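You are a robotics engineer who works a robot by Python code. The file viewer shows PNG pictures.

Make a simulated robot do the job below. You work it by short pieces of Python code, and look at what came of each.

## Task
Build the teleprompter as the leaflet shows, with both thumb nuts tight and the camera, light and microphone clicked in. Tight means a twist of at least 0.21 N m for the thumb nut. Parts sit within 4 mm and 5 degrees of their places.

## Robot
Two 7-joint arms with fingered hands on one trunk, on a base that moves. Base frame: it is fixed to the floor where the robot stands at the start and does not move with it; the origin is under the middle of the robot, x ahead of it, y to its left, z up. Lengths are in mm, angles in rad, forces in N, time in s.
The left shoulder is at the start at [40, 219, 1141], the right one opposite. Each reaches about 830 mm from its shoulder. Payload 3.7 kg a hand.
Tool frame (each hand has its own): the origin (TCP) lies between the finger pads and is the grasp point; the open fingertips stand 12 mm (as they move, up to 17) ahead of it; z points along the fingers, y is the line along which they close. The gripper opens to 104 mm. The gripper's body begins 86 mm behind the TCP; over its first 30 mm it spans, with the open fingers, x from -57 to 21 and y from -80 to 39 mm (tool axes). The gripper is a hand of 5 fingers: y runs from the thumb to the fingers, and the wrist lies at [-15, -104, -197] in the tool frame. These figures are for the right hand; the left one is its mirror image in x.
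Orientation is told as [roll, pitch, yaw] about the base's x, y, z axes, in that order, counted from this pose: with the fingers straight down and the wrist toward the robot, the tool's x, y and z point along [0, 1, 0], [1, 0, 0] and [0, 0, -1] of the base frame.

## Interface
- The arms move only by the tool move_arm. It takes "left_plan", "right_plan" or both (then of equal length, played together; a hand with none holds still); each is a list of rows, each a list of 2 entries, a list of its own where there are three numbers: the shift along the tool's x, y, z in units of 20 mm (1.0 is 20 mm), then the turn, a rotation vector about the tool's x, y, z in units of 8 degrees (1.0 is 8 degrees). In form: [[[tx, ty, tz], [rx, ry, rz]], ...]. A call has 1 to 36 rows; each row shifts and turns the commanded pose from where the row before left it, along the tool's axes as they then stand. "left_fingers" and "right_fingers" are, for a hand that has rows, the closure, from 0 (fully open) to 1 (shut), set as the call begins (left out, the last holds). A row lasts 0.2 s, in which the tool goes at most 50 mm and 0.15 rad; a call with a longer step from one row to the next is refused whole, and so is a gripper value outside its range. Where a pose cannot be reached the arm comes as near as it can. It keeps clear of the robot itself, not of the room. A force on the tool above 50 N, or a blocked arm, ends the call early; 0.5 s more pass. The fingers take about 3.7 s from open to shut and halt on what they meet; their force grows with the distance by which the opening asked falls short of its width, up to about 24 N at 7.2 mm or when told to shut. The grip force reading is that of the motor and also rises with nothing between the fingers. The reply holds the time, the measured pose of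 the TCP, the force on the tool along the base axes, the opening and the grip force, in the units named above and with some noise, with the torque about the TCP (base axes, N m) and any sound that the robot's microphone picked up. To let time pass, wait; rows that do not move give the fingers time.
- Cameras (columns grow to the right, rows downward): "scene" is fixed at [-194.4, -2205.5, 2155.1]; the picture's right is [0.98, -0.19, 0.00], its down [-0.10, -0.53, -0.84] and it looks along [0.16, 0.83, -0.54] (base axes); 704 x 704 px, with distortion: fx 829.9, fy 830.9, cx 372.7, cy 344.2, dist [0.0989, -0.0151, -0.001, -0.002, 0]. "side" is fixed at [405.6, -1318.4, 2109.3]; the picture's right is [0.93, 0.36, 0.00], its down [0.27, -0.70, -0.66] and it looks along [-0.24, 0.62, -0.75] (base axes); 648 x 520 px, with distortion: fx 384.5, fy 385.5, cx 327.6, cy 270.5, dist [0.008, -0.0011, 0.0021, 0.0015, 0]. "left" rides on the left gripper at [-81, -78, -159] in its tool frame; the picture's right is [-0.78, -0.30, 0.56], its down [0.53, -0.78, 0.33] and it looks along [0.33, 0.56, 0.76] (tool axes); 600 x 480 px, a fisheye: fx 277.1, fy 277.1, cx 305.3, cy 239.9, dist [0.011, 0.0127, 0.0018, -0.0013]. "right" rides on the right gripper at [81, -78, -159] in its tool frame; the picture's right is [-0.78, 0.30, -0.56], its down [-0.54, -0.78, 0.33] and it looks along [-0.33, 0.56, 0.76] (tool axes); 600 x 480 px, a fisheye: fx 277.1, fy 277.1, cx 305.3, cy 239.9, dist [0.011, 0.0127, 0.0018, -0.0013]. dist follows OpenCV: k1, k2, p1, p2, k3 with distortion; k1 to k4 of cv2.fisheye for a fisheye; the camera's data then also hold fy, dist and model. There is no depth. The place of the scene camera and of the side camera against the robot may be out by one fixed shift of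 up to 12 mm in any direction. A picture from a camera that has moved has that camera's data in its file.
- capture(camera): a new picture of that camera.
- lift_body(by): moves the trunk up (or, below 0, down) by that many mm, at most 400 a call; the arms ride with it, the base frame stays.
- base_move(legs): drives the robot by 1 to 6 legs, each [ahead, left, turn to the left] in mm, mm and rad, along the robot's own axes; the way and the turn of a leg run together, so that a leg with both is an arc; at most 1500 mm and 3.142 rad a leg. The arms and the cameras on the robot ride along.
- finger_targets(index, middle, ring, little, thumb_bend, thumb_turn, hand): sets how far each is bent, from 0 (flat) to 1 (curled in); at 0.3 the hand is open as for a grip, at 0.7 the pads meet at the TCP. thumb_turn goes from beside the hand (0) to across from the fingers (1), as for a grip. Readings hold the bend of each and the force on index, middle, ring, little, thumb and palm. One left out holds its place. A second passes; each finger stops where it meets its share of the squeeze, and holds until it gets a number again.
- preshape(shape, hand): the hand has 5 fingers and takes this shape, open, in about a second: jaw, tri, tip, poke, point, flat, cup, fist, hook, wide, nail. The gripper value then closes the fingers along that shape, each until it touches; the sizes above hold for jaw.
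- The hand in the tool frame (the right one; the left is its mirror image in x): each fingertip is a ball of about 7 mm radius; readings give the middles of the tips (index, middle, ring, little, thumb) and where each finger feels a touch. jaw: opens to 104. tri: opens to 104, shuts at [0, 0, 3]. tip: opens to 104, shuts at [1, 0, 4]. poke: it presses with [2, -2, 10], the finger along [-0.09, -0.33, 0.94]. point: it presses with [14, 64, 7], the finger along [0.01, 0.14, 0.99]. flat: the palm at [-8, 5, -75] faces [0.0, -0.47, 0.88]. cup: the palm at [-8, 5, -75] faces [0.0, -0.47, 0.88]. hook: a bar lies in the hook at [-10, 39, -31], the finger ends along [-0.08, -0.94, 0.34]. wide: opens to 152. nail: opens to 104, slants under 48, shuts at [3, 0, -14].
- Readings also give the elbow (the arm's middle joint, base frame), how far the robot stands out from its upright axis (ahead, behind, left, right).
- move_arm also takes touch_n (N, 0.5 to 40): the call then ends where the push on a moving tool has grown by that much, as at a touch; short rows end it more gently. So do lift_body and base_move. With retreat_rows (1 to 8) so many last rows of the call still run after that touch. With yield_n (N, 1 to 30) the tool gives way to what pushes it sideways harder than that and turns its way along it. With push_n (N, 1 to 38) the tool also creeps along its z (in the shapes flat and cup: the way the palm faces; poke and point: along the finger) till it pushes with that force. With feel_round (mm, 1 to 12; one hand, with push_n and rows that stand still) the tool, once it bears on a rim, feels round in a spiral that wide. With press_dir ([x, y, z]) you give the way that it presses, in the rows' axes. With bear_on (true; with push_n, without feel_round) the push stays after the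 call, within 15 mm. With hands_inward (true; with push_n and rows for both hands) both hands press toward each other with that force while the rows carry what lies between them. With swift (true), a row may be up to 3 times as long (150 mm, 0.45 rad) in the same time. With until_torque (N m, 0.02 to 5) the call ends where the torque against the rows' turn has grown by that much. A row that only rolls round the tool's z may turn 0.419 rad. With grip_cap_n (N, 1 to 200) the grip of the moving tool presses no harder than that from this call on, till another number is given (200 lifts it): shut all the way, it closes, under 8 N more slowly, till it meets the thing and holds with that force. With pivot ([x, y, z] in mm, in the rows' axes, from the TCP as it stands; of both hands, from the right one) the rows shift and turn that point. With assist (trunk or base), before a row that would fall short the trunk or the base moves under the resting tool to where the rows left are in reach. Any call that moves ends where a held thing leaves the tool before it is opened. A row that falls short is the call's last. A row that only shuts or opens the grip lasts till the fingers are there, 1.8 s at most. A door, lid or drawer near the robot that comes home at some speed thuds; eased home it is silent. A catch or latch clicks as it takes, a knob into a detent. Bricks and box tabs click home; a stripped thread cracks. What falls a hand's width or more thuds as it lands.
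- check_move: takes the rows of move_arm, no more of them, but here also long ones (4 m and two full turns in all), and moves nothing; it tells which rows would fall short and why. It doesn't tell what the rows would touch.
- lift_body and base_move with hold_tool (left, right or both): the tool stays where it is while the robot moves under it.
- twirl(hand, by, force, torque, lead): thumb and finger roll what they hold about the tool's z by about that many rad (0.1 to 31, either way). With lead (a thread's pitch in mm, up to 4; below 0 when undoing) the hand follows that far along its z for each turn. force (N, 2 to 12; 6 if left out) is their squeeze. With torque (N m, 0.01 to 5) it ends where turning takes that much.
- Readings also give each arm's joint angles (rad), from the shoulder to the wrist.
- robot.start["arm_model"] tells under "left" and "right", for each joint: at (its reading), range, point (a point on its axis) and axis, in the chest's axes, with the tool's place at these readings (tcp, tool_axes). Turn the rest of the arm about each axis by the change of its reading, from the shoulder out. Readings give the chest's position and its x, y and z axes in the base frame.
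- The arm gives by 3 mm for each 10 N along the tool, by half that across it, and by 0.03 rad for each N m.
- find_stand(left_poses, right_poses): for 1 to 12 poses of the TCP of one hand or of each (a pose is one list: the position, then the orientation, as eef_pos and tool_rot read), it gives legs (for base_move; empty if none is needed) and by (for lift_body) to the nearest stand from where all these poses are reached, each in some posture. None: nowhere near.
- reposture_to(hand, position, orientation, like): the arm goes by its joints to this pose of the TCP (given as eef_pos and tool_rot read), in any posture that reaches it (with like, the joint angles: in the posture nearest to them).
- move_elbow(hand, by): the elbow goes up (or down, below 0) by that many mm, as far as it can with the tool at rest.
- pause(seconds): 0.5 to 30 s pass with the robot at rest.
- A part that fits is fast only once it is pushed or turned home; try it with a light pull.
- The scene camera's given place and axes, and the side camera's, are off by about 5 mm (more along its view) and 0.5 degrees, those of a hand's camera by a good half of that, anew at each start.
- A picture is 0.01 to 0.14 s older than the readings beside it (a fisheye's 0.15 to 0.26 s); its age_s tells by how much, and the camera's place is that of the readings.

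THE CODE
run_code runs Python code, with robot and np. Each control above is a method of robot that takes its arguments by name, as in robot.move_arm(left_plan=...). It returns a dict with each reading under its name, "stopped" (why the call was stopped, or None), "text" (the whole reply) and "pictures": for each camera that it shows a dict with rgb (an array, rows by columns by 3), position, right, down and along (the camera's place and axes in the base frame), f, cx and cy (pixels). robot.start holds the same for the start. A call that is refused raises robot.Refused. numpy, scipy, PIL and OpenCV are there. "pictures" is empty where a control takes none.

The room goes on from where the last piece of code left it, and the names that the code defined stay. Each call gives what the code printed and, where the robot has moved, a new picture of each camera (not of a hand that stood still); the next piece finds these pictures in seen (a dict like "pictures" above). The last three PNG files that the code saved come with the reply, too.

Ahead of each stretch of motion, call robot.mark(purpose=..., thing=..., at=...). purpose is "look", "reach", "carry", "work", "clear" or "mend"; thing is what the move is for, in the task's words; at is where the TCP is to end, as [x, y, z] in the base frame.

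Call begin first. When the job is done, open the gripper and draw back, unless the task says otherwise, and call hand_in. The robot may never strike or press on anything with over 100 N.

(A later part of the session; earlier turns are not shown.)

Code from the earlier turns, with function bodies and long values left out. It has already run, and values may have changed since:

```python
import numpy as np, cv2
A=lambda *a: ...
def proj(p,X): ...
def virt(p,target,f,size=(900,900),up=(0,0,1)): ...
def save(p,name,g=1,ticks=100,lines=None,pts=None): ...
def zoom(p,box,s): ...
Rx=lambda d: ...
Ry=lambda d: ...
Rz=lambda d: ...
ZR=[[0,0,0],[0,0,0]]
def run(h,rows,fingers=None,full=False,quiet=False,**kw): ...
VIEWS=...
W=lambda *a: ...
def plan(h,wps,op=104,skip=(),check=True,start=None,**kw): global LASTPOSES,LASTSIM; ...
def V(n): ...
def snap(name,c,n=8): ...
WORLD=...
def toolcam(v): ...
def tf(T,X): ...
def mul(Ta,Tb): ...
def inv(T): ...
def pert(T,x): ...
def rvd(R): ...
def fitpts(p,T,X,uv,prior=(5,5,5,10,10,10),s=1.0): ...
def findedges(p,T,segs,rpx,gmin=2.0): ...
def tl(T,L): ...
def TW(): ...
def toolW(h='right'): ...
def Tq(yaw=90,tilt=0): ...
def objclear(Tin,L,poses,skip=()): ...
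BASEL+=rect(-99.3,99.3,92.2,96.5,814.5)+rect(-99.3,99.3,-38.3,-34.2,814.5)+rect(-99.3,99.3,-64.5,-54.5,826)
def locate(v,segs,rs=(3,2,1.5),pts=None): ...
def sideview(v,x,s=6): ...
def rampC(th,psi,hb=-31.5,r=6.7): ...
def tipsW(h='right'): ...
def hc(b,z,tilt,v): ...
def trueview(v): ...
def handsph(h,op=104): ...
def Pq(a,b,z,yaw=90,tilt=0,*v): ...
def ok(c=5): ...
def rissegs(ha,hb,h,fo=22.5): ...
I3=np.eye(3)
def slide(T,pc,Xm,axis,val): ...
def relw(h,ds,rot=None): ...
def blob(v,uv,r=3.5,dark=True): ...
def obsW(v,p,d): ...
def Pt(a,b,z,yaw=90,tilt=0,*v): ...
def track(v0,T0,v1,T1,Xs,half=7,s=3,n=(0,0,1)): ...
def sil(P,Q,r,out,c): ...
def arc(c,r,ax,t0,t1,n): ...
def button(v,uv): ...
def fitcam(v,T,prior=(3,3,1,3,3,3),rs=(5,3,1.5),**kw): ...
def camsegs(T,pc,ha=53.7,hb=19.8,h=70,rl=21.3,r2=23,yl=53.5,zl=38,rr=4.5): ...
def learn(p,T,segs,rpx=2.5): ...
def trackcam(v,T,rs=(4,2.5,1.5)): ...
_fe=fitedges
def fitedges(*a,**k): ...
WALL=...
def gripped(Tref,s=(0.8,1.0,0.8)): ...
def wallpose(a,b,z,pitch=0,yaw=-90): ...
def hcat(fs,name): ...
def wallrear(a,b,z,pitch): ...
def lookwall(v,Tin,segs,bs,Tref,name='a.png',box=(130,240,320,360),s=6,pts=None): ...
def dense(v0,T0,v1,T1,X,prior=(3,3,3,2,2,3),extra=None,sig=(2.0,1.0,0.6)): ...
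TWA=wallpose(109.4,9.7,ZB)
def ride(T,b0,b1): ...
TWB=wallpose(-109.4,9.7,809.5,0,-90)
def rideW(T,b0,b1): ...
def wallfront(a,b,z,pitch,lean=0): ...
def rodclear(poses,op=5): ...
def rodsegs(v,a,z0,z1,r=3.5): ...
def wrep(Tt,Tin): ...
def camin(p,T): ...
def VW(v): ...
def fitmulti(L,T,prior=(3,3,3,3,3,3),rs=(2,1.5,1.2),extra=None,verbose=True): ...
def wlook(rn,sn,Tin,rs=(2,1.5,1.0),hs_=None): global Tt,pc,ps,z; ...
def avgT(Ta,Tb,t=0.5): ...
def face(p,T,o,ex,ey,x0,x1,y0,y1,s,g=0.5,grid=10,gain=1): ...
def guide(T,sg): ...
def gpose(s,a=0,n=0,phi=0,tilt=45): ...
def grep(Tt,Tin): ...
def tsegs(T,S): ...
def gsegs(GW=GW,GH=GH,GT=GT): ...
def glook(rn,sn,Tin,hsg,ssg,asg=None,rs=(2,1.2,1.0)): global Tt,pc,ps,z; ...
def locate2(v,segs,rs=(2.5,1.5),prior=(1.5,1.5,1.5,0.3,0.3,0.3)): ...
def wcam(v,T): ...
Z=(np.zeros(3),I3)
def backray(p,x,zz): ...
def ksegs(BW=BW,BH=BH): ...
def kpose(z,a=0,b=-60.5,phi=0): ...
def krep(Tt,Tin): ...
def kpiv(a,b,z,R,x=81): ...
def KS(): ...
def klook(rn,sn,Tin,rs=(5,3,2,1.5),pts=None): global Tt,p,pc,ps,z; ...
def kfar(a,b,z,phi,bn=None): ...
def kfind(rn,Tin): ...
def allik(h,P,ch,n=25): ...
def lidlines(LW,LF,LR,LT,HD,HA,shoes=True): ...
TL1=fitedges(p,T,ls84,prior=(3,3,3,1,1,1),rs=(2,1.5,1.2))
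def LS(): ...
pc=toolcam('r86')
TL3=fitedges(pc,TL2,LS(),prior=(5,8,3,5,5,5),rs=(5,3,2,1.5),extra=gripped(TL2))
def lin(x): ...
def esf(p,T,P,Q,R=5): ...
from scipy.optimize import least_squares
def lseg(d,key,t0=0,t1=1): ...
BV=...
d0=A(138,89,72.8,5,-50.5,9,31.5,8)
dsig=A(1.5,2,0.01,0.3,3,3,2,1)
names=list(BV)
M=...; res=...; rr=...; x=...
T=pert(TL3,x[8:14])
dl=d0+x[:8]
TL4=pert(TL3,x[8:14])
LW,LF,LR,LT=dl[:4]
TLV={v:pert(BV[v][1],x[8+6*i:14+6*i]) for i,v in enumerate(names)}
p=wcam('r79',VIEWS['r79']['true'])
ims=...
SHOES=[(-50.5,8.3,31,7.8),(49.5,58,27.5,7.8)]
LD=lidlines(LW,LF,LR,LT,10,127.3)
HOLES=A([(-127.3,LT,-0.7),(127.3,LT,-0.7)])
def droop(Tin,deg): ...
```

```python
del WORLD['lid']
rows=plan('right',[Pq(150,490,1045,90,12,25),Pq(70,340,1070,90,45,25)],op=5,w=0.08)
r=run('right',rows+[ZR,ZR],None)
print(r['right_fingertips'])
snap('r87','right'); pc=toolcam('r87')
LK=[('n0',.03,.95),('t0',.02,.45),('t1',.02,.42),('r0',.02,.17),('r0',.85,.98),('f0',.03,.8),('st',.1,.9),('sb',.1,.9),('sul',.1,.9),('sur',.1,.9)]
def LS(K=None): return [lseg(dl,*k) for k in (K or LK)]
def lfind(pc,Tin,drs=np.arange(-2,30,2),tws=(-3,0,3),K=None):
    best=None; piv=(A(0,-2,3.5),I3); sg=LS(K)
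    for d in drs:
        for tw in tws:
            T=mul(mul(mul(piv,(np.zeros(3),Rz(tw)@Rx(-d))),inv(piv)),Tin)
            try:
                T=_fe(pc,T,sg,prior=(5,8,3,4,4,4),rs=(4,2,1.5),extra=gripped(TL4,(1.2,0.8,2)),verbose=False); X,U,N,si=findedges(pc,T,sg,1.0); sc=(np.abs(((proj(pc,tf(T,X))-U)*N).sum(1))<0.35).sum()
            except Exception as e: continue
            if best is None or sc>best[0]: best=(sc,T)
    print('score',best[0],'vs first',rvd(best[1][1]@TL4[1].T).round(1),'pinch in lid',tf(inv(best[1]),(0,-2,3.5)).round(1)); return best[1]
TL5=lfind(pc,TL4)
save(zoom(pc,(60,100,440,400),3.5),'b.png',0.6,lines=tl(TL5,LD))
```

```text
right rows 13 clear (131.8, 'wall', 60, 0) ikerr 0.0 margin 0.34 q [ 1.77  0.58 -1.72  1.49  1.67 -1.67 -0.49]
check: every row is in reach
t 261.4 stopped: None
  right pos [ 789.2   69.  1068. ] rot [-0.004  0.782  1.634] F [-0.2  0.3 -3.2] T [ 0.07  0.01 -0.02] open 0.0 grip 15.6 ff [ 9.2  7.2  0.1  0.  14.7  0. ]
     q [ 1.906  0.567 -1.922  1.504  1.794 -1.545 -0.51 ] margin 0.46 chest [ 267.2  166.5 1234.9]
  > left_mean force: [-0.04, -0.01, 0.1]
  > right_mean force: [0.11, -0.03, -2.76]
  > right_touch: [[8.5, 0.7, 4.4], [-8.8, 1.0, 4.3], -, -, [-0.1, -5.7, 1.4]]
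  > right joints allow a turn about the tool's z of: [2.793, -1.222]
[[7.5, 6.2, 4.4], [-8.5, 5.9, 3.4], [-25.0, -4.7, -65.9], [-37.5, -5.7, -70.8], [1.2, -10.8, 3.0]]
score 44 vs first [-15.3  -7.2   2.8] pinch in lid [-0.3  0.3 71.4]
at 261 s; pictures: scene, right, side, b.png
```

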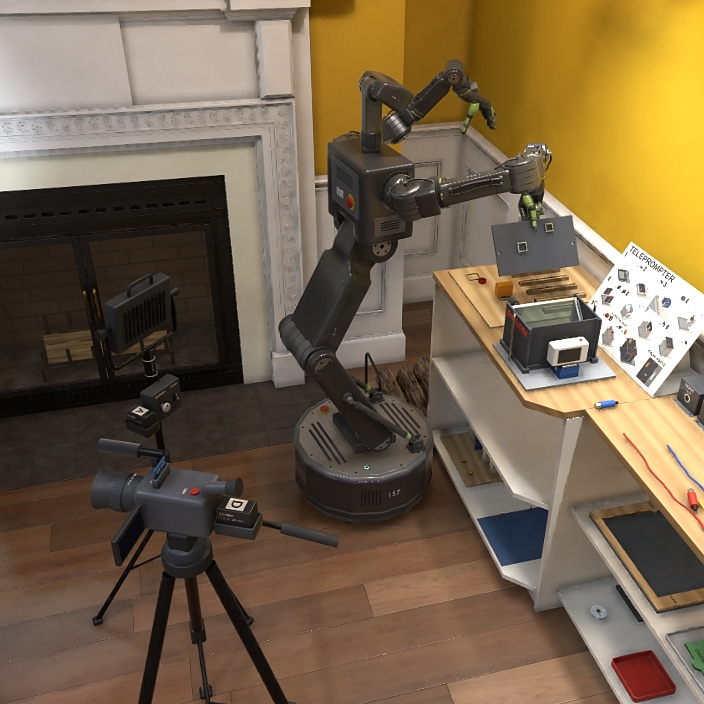

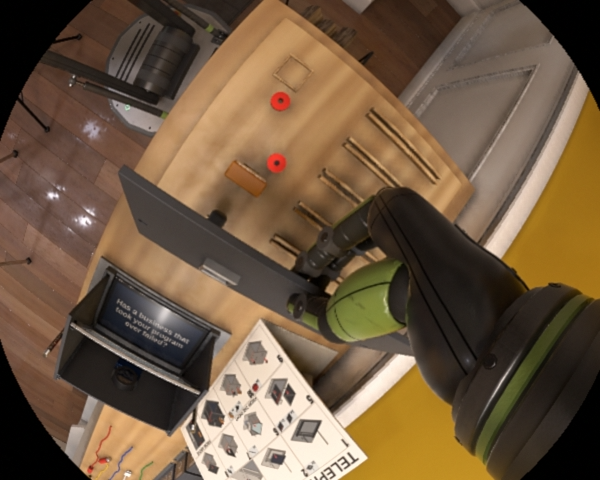

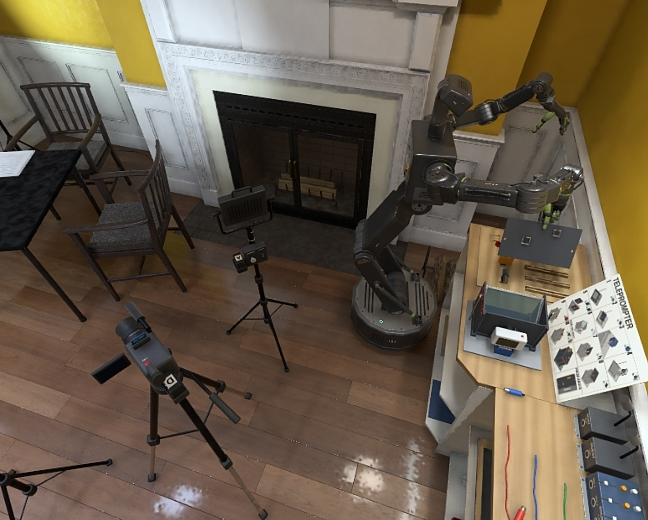

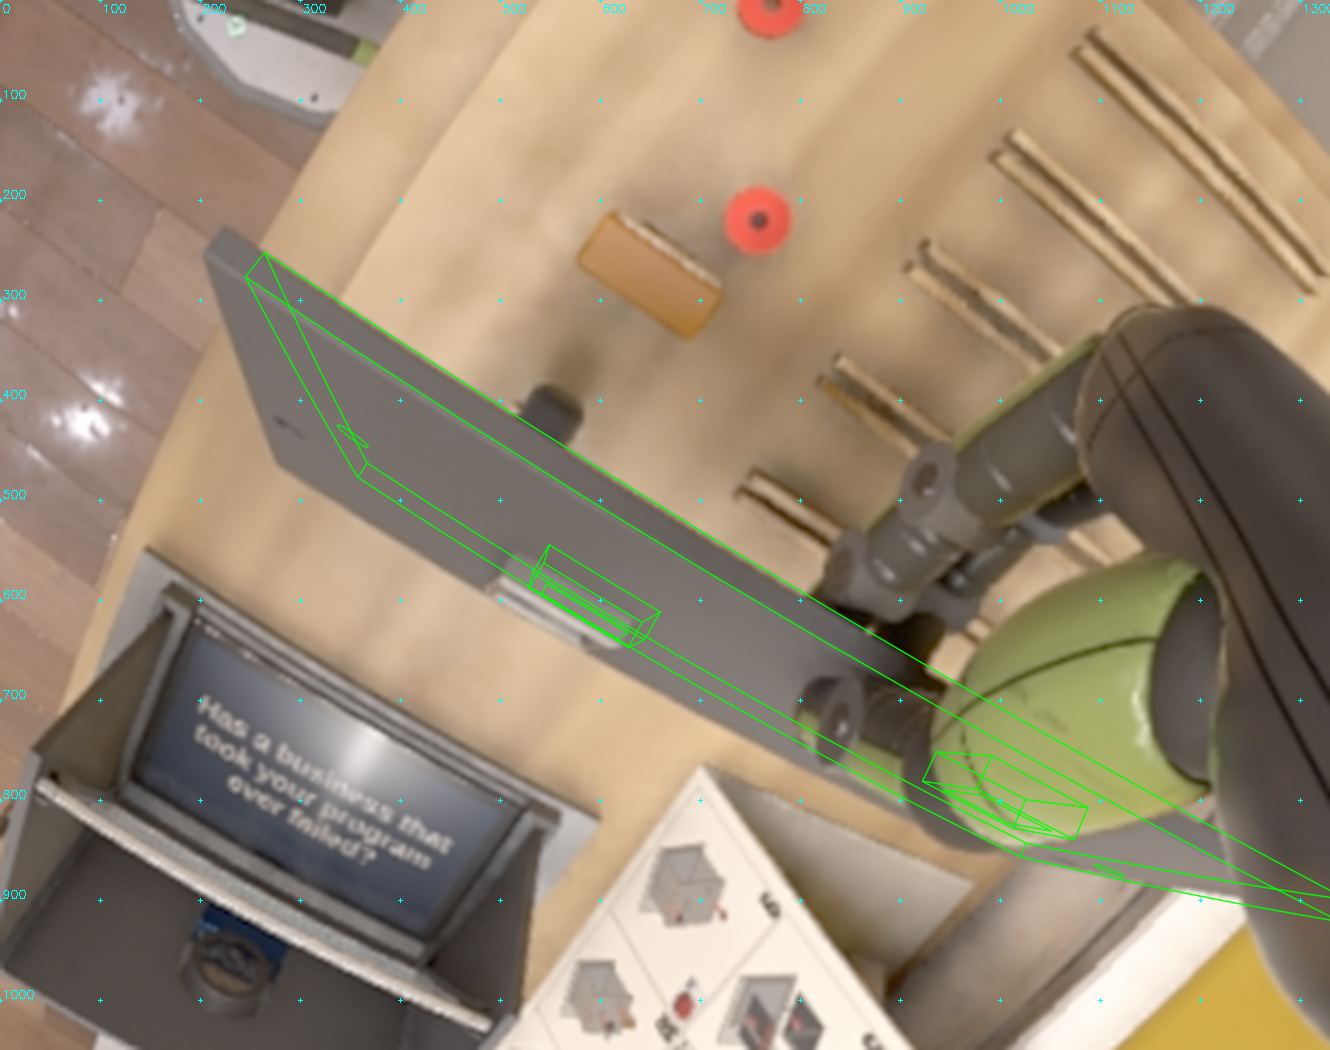

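```python
snap('s39','scene'); snap('d17','side')
LK2=[('n0',.03,.95),('t1',.02,.42),('t0',.02,.3),('r0',.02,.28),('r0',.6,.73),('f0',.3,.75)]
T=fitpts(pc,droop(TL4,9),A([(-LW,0,LF),(-LW,0,-LR),(-LW,LT,LF)]),A([(60+205/3.5-.4,100+253/3.5-.4),(60+277/3.5-.4,100+462/3.5-.4),(60+224/3.5-.4,100+227/3.5-.4)]),prior=(1.5,3,1,3,2,2))
TL5=fitedges(pc,T,LS(LK2),prior=(5,8,3,4,4,4),rs=(3,2,1.5),extra=gripped(TL4,(1.2,0.8,2)))
def lrep(Tin,Tt=None):
    Tt=Tt or toolW('right'); Tw=mul(Tt,Tin)
    print('vs first',rvd(Tin[1]@TL4[1].T).round(1),'pinch in lid',tf(inv(Tin),(0,-2,3.5)).round(1),'slope',np.degrees(np.arcsin(Tw[1][2,2])).round(1),'\n  holes',tf(Tw,HOLES).round(1).tolist(),'rear',tf(Tw,[(-109,LT,-LR),(109,LT,-LR)]).round(1).tolist(),'front',tf(Tw,[(-109,LT,LF),(109,LT,LF)]).round(1).tolist())
lrep(TL5)
LKS=[('n1',.05,.95),('t1',.03,.3),('t1',.72,.97),('r0',.03,.97),('f0',.05,.95)]
Ts=fitedges(camin(VW('s39'),toolW('right')),TL5,LS(LKS),prior=(3,3,3,1,1,1),rs=(2,1.5,1)); lrep(Ts)
save(zoom(pc,(60,100,440,400),3.5),'b.png',0.6,lines=tl(TL5,LD))
Tw=mul(TW(),mul(toolW('right'),TL5)); save(virt(V('s39'),Tw[0],8000,(1000,750)),'c.png',0.7,lines=tl(Tw,LD))
```

```text
dx [-0.03  1.47 -0.04  3.86  0.51 -1.37] res [-0.6  0.3 -0.1  0.3  0.6 -0.4]
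edgefit dx [ 1.26  1.3   4.66  0.09 -0.27  0.98] sd [0.53 0.26 1.27 0.1  0.37 0.1 ] n 72 rms 0.28 per seg [0.1, 0.1, -0.1, 0.0, 0.3, -1.0]
vs first [-13.    0.3   0.3] pinch in lid [-1.1  5.3 58.9] slope 56.9 
  holes [[-54.4, 300.9, 1017.6], [200.1, 306.1, 1018.7]] rear [[-35.1, 261.9, 957.3], [182.9, 266.3, 958.2]] front [[-37.5, 349.6, 1091.8], [180.5, 354.0, 1092.7]]
edgefit dx [-3.83  1.01 -6.27  0.25 -0.3  -0.17] sd [1.44 2.9  1.07 0.92 0.6  0.45] n 18 rms 0.18 per seg [0.0, 0.2, -0.3, 0.0]
vs first [-13.2   0.    0.5] pinch in lid [ 3.   4.6 65.1] slope 57.1 
  holes [[-58.2, 298.2, 1011.0], [196.4, 303.5, 1013.6]] rear [[-38.4, 259.4, 950.7], [179.5, 264.0, 952.9]] front [[-41.6, 346.6, 1085.6], [176.3, 351.1, 1087.8]]
at 261 s; pictures: scene, side, b.png, c.png
```

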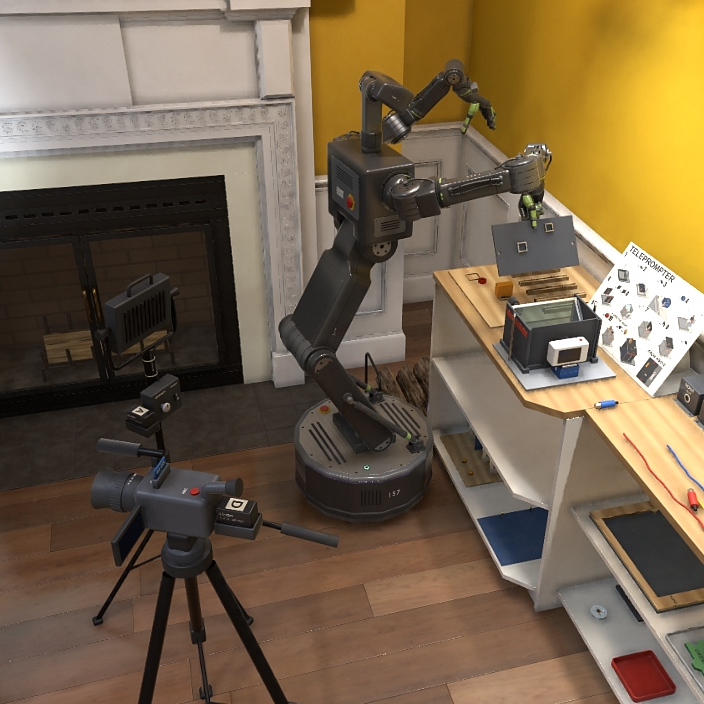

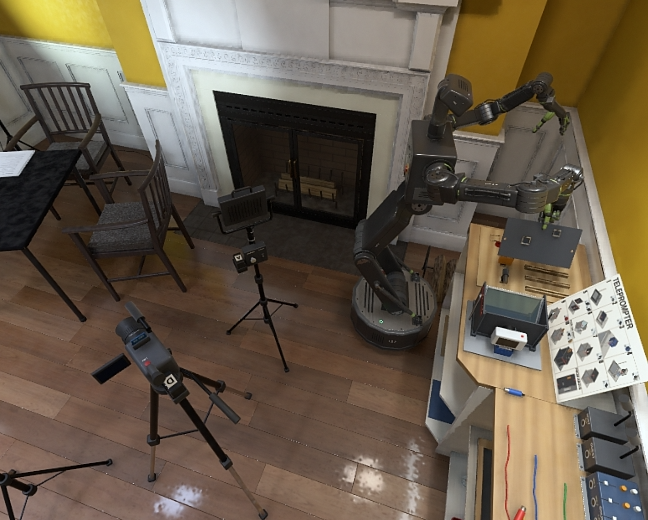

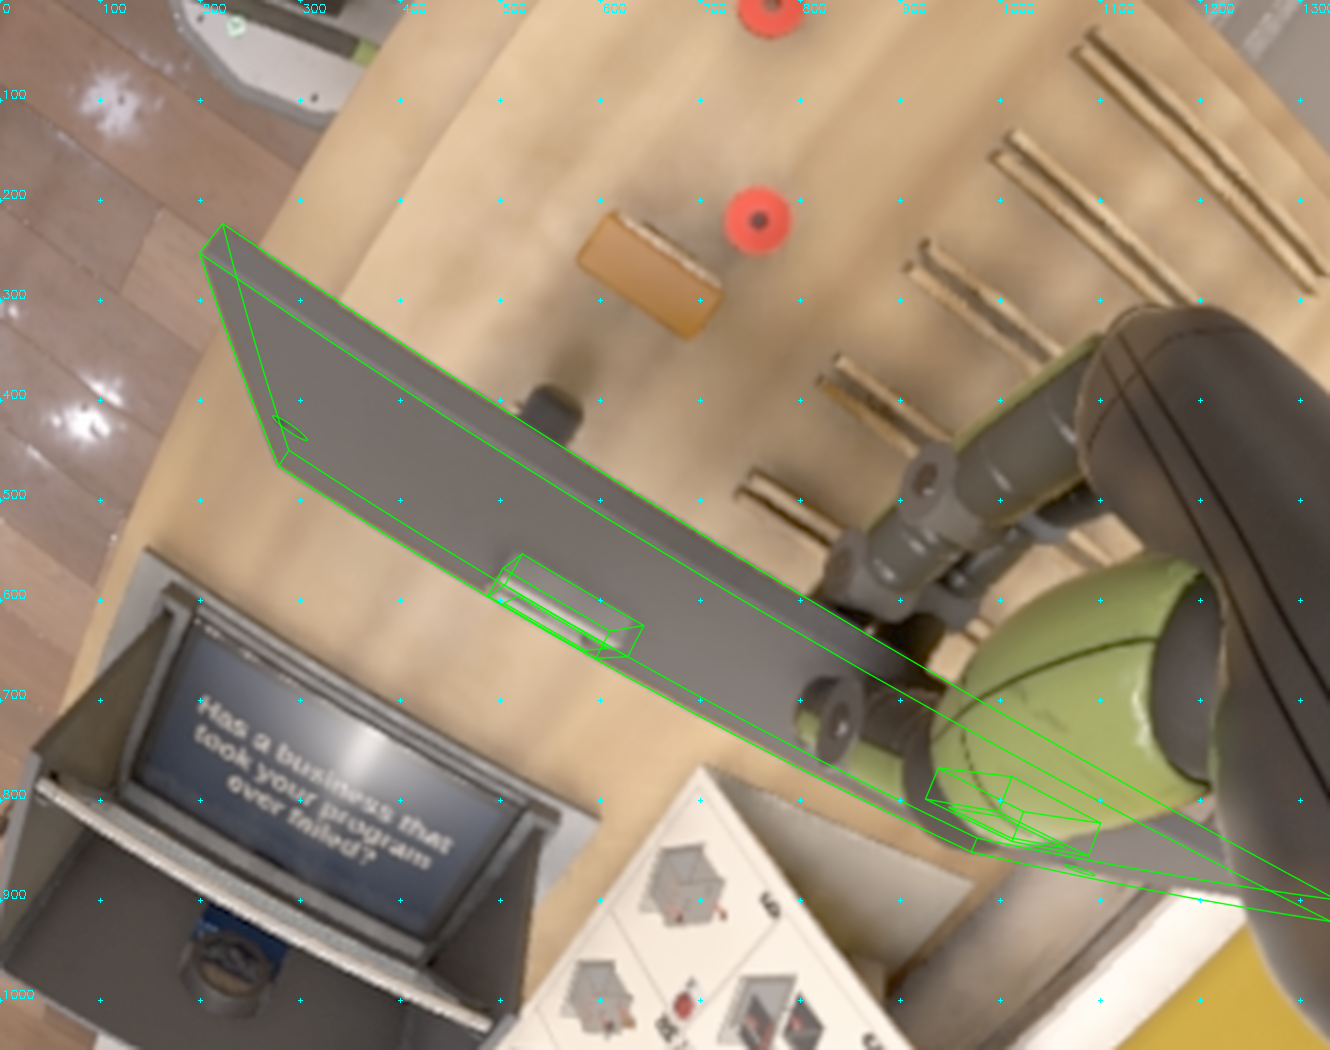

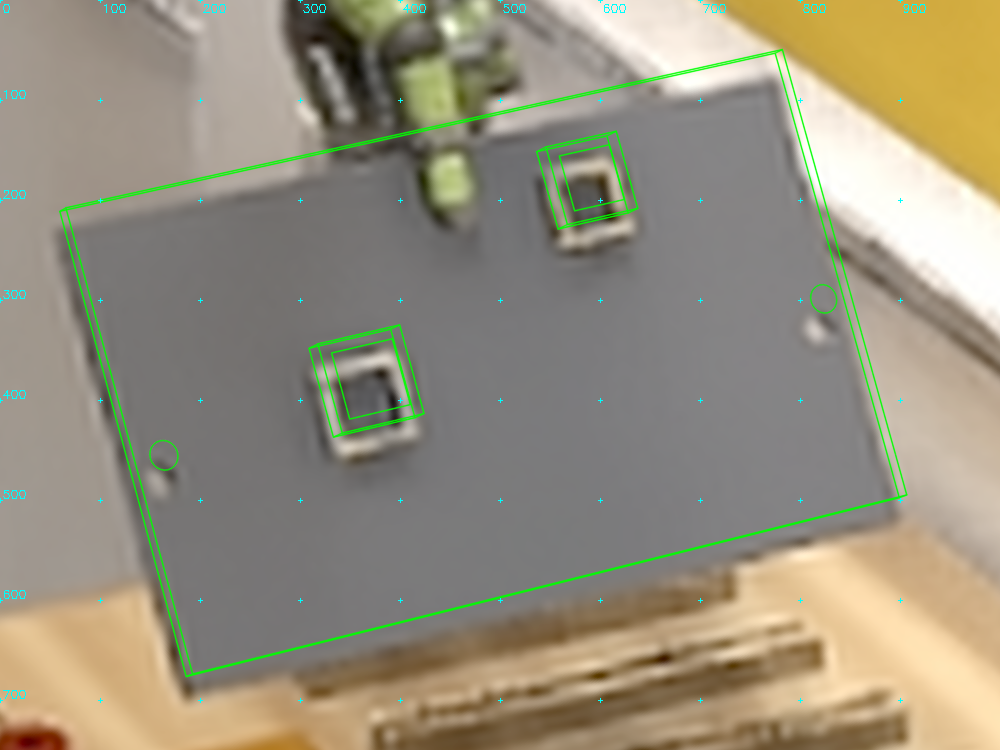

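```python
rows=plan('right',[Pq(10,190,1096,89.3,62,25),Pq(0,100,1096,89,67,20),Pq(0,42,1078,89,69,14)],op=5,w=0.07)
c1=objclear(droop(TL4,26),LD,LASTPOSES)
if ok(10) and c1>8:
    r=run('right',rows+[ZR,ZR],None)
    print(r['right_fingertips'])
    snap('r88','right'); snap('s40','scene'); snap('d18','side'); pc=toolcam('r88')
    T=droop(TL4,18)
    save(zoom(pc,(40,100,440,470),3.2),'b.png',0.55,lines=tl(T,LD)+tl(inv(toolW('right')),tl(TWA,WALL)+tl(TWB,WALL)+BASEL))
    Tw=mul(TW(),mul(toolW('right'),T)); save(virt(V('s40'),W(0,0,960),7000,(1100,900)),'c.png',0.7,lines=tl(Tw,LD))
```

```text
right rows 18 clear (96.0, 'gl', 15, 17) ikerr 0.0 margin 0.12 q [ 1.92  1.26 -1.95  1.9   1.25 -1.88 -0.8 ]
check: every row is in reach
object clear {'wallN': (23.5, 17), 'wallF': (26.6, 17), 'gl': (36.0, 8), 'rod1': (17.3, 12), 'rod2': (20.4, 13), 'back': (23.9, 17)}
t 266.2 stopped: None
  right pos [ 736.9 -232.7 1078.1] rot [-0.038  1.201  1.589] F [-0.7 -0.2 -3.3] T [0.16 0.04 0.03] open 0.0 grip 15.6 ff [ 9.6  8.   0.1  0.  15.5  0. ]
     q [ 2.175  1.216 -2.255  1.909  1.33  -1.798 -0.768] margin 0.21 chest [ 266.4  164.3 1234. ]
  > left_mean force: [-0.09, 0.13, -0.13]
  > right_mean force: [-0.21, 0.0, -2.79]
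  > right_touch: [[10.5, 1.2, 5.0], [-9.4, 0.9, 5.2], -, -, [1.9, -6.1, 1.6]]
  > right joints allow a turn about the tool's z of: [1.745, -1.047]
[[9.9, 5.4, 4.6], [-8.5, 5.9, 3.4], [-25.0, -4.7, -65.9], [-37.5, -5.7, -70.8], [1.2, -10.8, 3.0]]
at 266 s; pictures: scene, right, side, b.png, c.png
```

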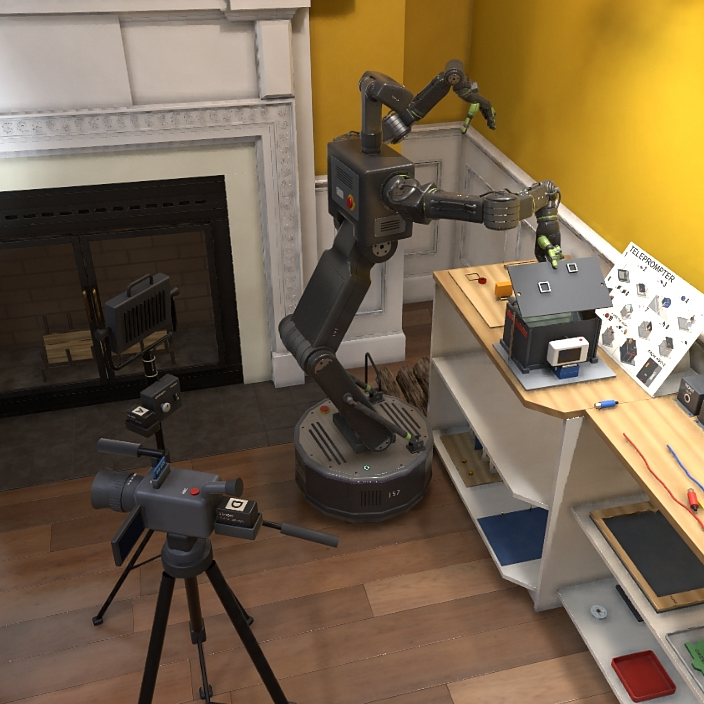

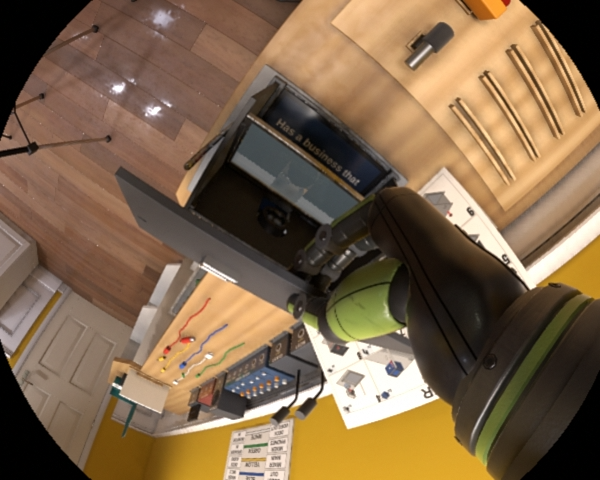

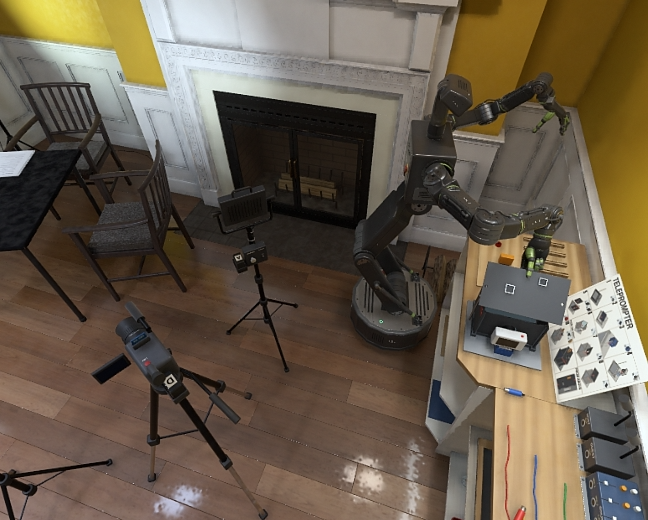

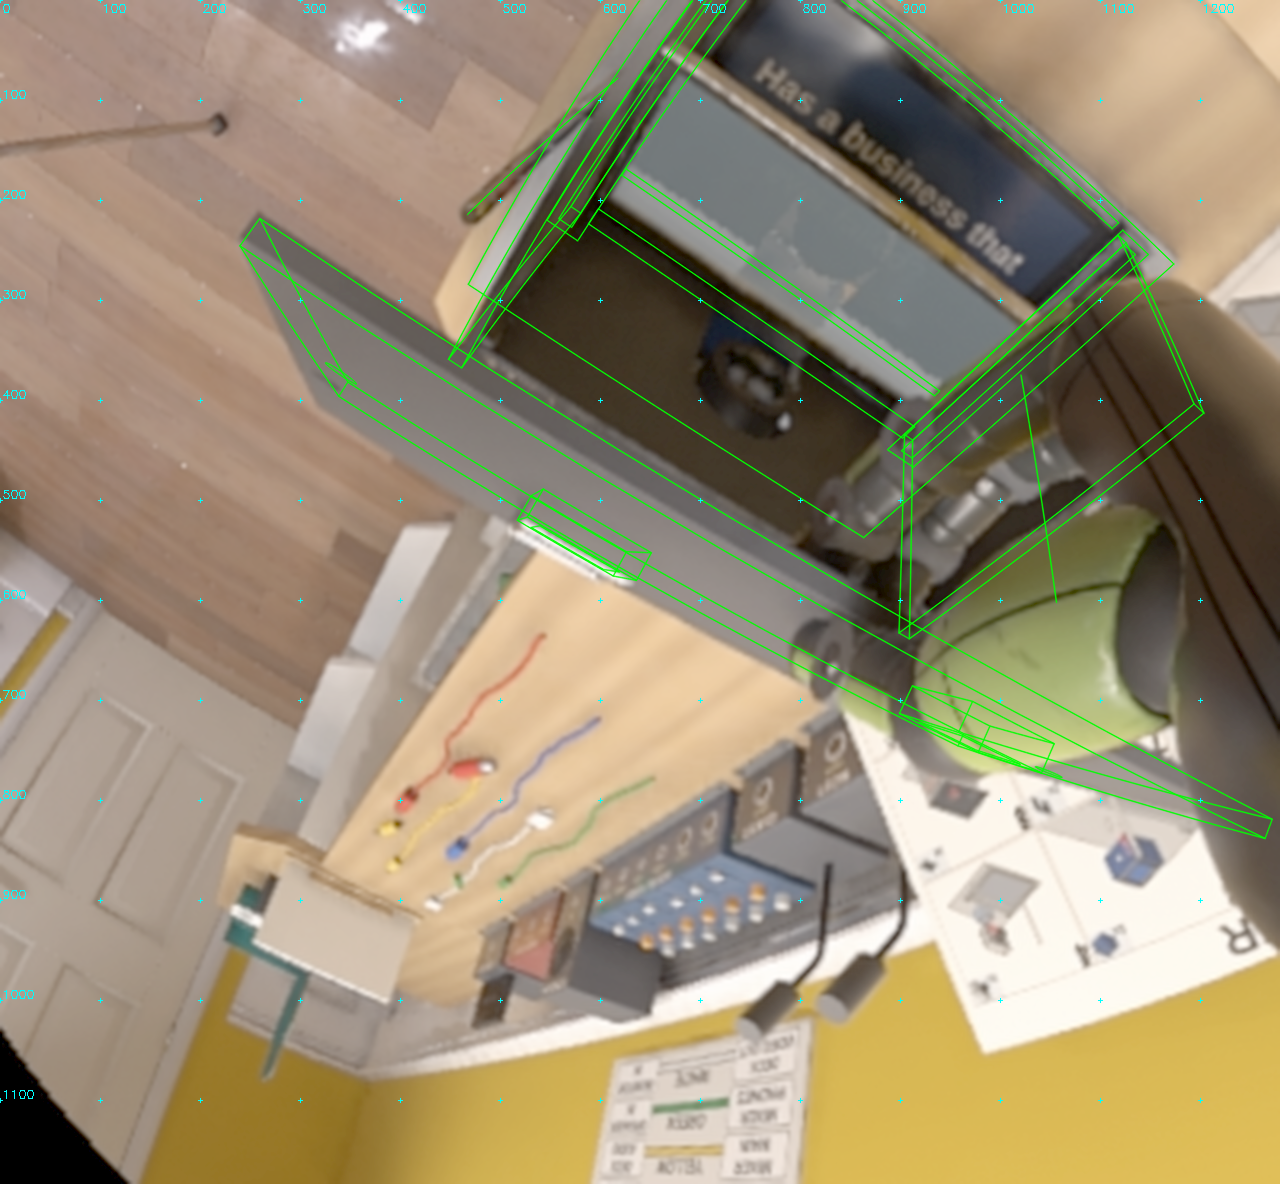

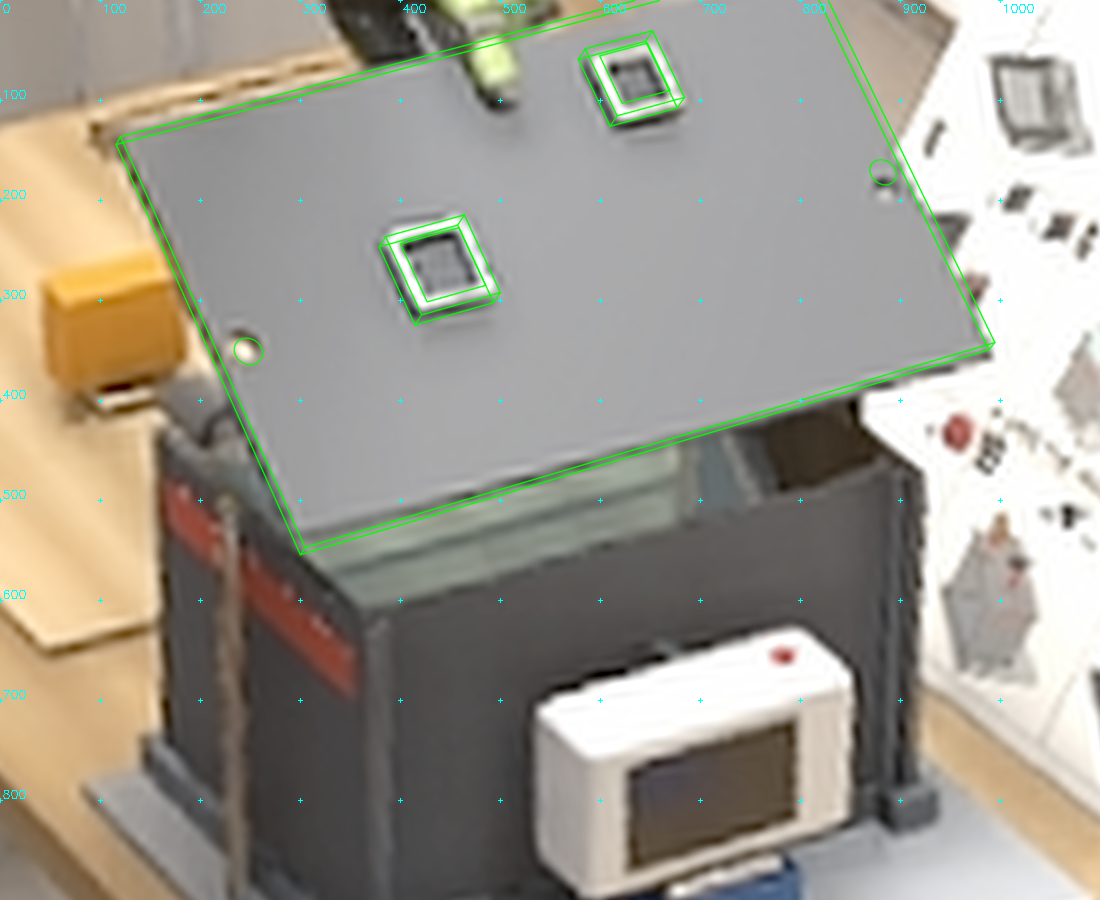

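```python
p=VW('r88'); save(zoom(p,(170,50,420,230),5),'a.png',0.45,lines=tl(TWA,WALL)+tl(TWB,WALL)+BASEL[:1])
save(zoom(p,(170,50,420,230),5),'b.png',0.45)
```

```text
at 266 s; pictures: a.png, b.png
```

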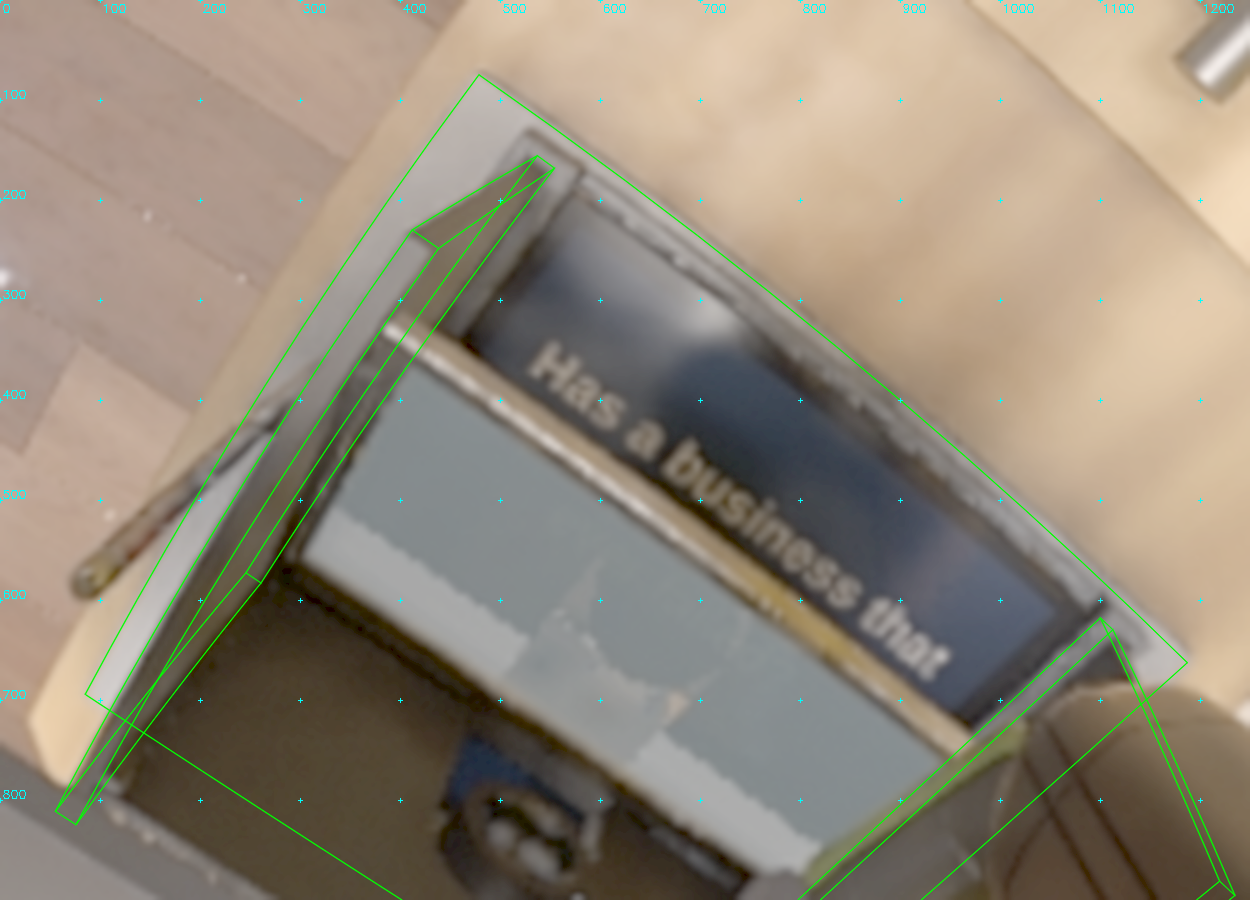

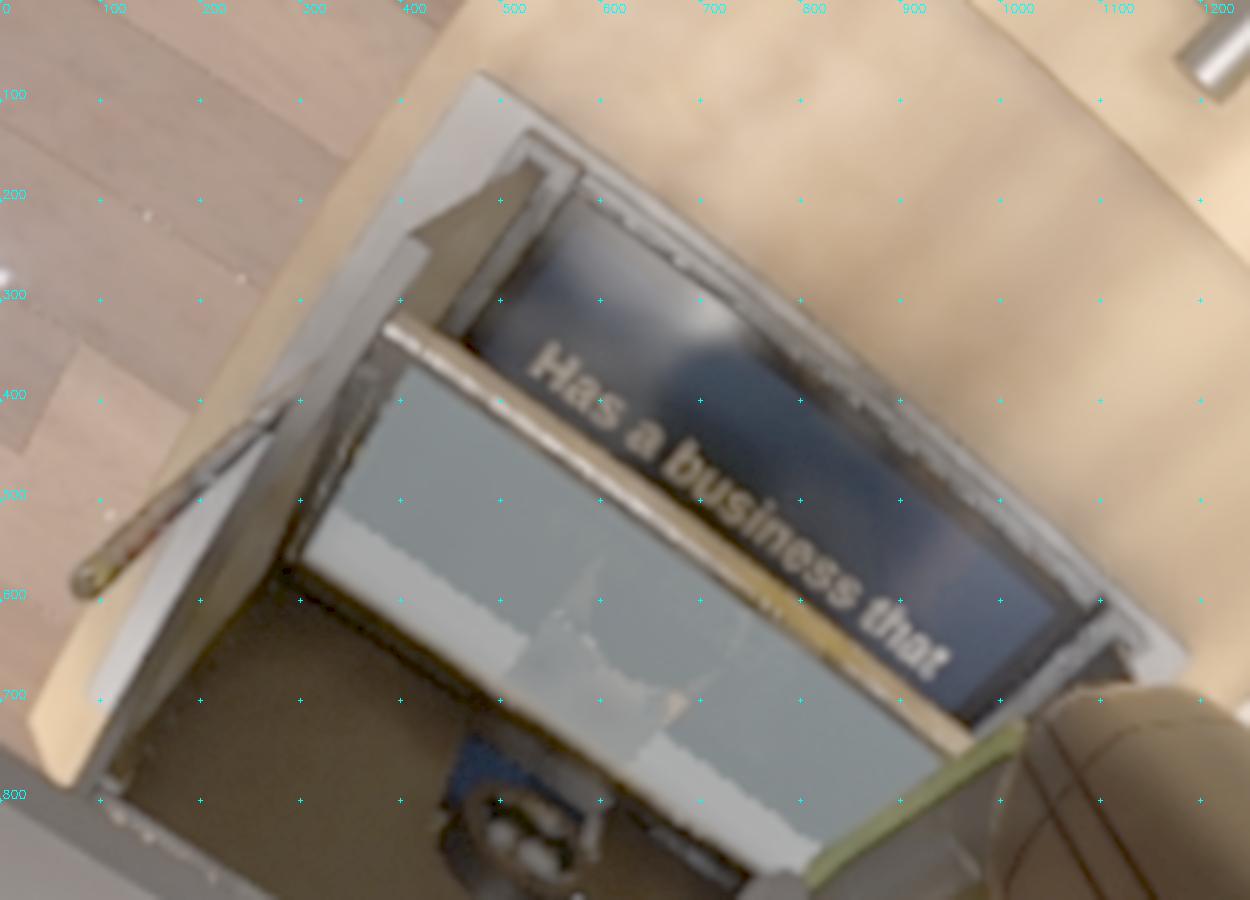

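```python
bsL=[((-135,100,803.5),(135,100,803.5)),((-139.3,30,809.5),(-139.3,97,809.5)),((-112.4,-50,954.2),(-112.4,15,954.2)),((139.3,86,809.5),(139.3,98,809.5))]
Tt=locate('r88',bsL+rodsegs('r88',-127.4,900,958)); print(Tt[0],toolW('right')[0])
p=wcam('r88',Tt); print('rod tip px',(proj(p,A(-127.4,0,975))-A(170,50)+0.4)*5)
# scene camera offset against the assembly
ps=VW('s40'); sS=[((-139.3,-145,803.5),(-139.3,90,803.5)),((-135,-148.6,803.5),(135,-148.6,803.5)),((139.3,-145,809.5),(139.3,-40,809.5)),((-127.4,0,830),(-127.4,0,830.1))][:3]+[((112.4,-71.5,835),(112.4,-71.5,945)),((-112.4,91,835),(-112.4,91,940))]
Ds=fitedges(ps,Z,sS,prior=(2,2,2,0.05,0.05,0.05),rs=(1.5,1))
def SC(v): return camin(VW(v),Ds)
LK2=[('n0',.03,.95),('t1',.02,.13),('t0',.02,.4),('r0',.02,.28),('r0',.6,.73),('f0',.3,.85)]
T=fitpts(pc,droop(TL4,15),A([(-LW,0,LF),(-LW,0,-LR),(-LW,LT,LF)]),A([(40+240/3.2-.35,100+243/3.2-.35),(40+315/3.2-.35,100+405/3.2-.35),(40+258/3.2-.35,100+217/3.2-.35)]),prior=(1.5,3,1,3,2,2))
Th=fitedges(pc,T,LS(LK2),prior=(5,8,3,4,4,4),rs=(3,2,1.5),extra=gripped(TL4,(1.2,0.8,0.7))); lrep(Th,Tt)
LKS=[('n1',.05,.95),('t0',.03,.3),('t0',.72,.97),('r1',.03,.97),('f0',.05,.95)]
TL6=fitmulti([(pc,LS(LK2),0.6),(camin(SC('s40'),Tt),LS(LKS),0.25)],Th,rs=(2,1.2,1.0),extra=gripped(TL4,(1.2,0.8,1.5))); lrep(TL6,Tt)
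Tw=mul(Tt,TL6); save(virt(SC('s40'),A(0,0,990),7000,(1100,900)),'c.png',0.7,lines=tl(Tw,LD)+tl(TWA,WALL)+tl(TWB,WALL)+BASEL[-2:])
save(zoom(pc,(90,130,440,400),4),'b.png',0.55,lines=tl(TL6,LD))
```

```text
edgefit dx [-0.46  0.84  0.95  0.49 -0.18 -0.02] sd [0.51 1.   1.38 0.28 0.14 0.11] n 44 rms 0.34 per seg [-0.0, -0.1, -0.3, -0.1, -0.2, -0.9]
[  -0.53    42.26  1079.737] [  -0.063   41.677 1078.611]
rod tip px [ 75.789 596.435]
edgefit dx [ 1.42  3.16  2.09 -0.02  0.04 -0.01] sd [1.34 2.12 1.65 0.05 0.05 0.05] n 30 rms 0.34 per seg [-0.2, 0.1, 0.9, 0.1, -0.2]
dx [-1.34 -0.21  0.11  0.65  1.9   0.34] res [-0.3  0.3  0.4  0.3  0.4 -0.3]
edgefit dx [-1.1   0.89 -0.3  -0.6  -1.4   0.  ] sd [0.45 0.11 0.66 0.07 0.4  0.08] n 60 rms 0.28 per seg [0.1, -0.6, 0.2, 0.0, 0.2, -0.1]
vs first [-15.    0.5  -0.4] pinch in lid [ 2.4  3.  63.9] slope 35.4 
  holes [[-129.9, -13.9, 1041.0], [124.6, -11.8, 1040.2]] rear [[-111.3, -72.5, 999.2], [106.7, -70.7, 998.4]] front [[-112.1, 58.4, 1092.2], [105.9, 60.2, 1091.5]]
multi dx [-0.81  0.3  -2.93 -0.07  0.58 -0.01] sd [0.25 0.11 0.25 0.07 0.15 0.06]
   n 60 rms 0.34 {0: 0.09, 1: -0.61, 2: 0.21, 3: -0.03, 4: 0.29, 5: -0.44}
   n 25 rms 0.38 {0: -0.22, 1: 0.26, 3: -0.19, 4: 0.08}
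vs first [-15.    1.   -0.4] pinch in lid [ 2.5  2.6 66.9] slope 35.4 
  holes [[-130.7, -15.0, 1039.8], [123.8, -15.1, 1037.5]] rear [[-112.8, -73.8, 997.9], [105.2, -73.9, 996.0]] front [[-112.0, 57.2, 1090.8], [106.0, 57.1, 1088.9]]
at 266 s; pictures: c.png, b.png
```

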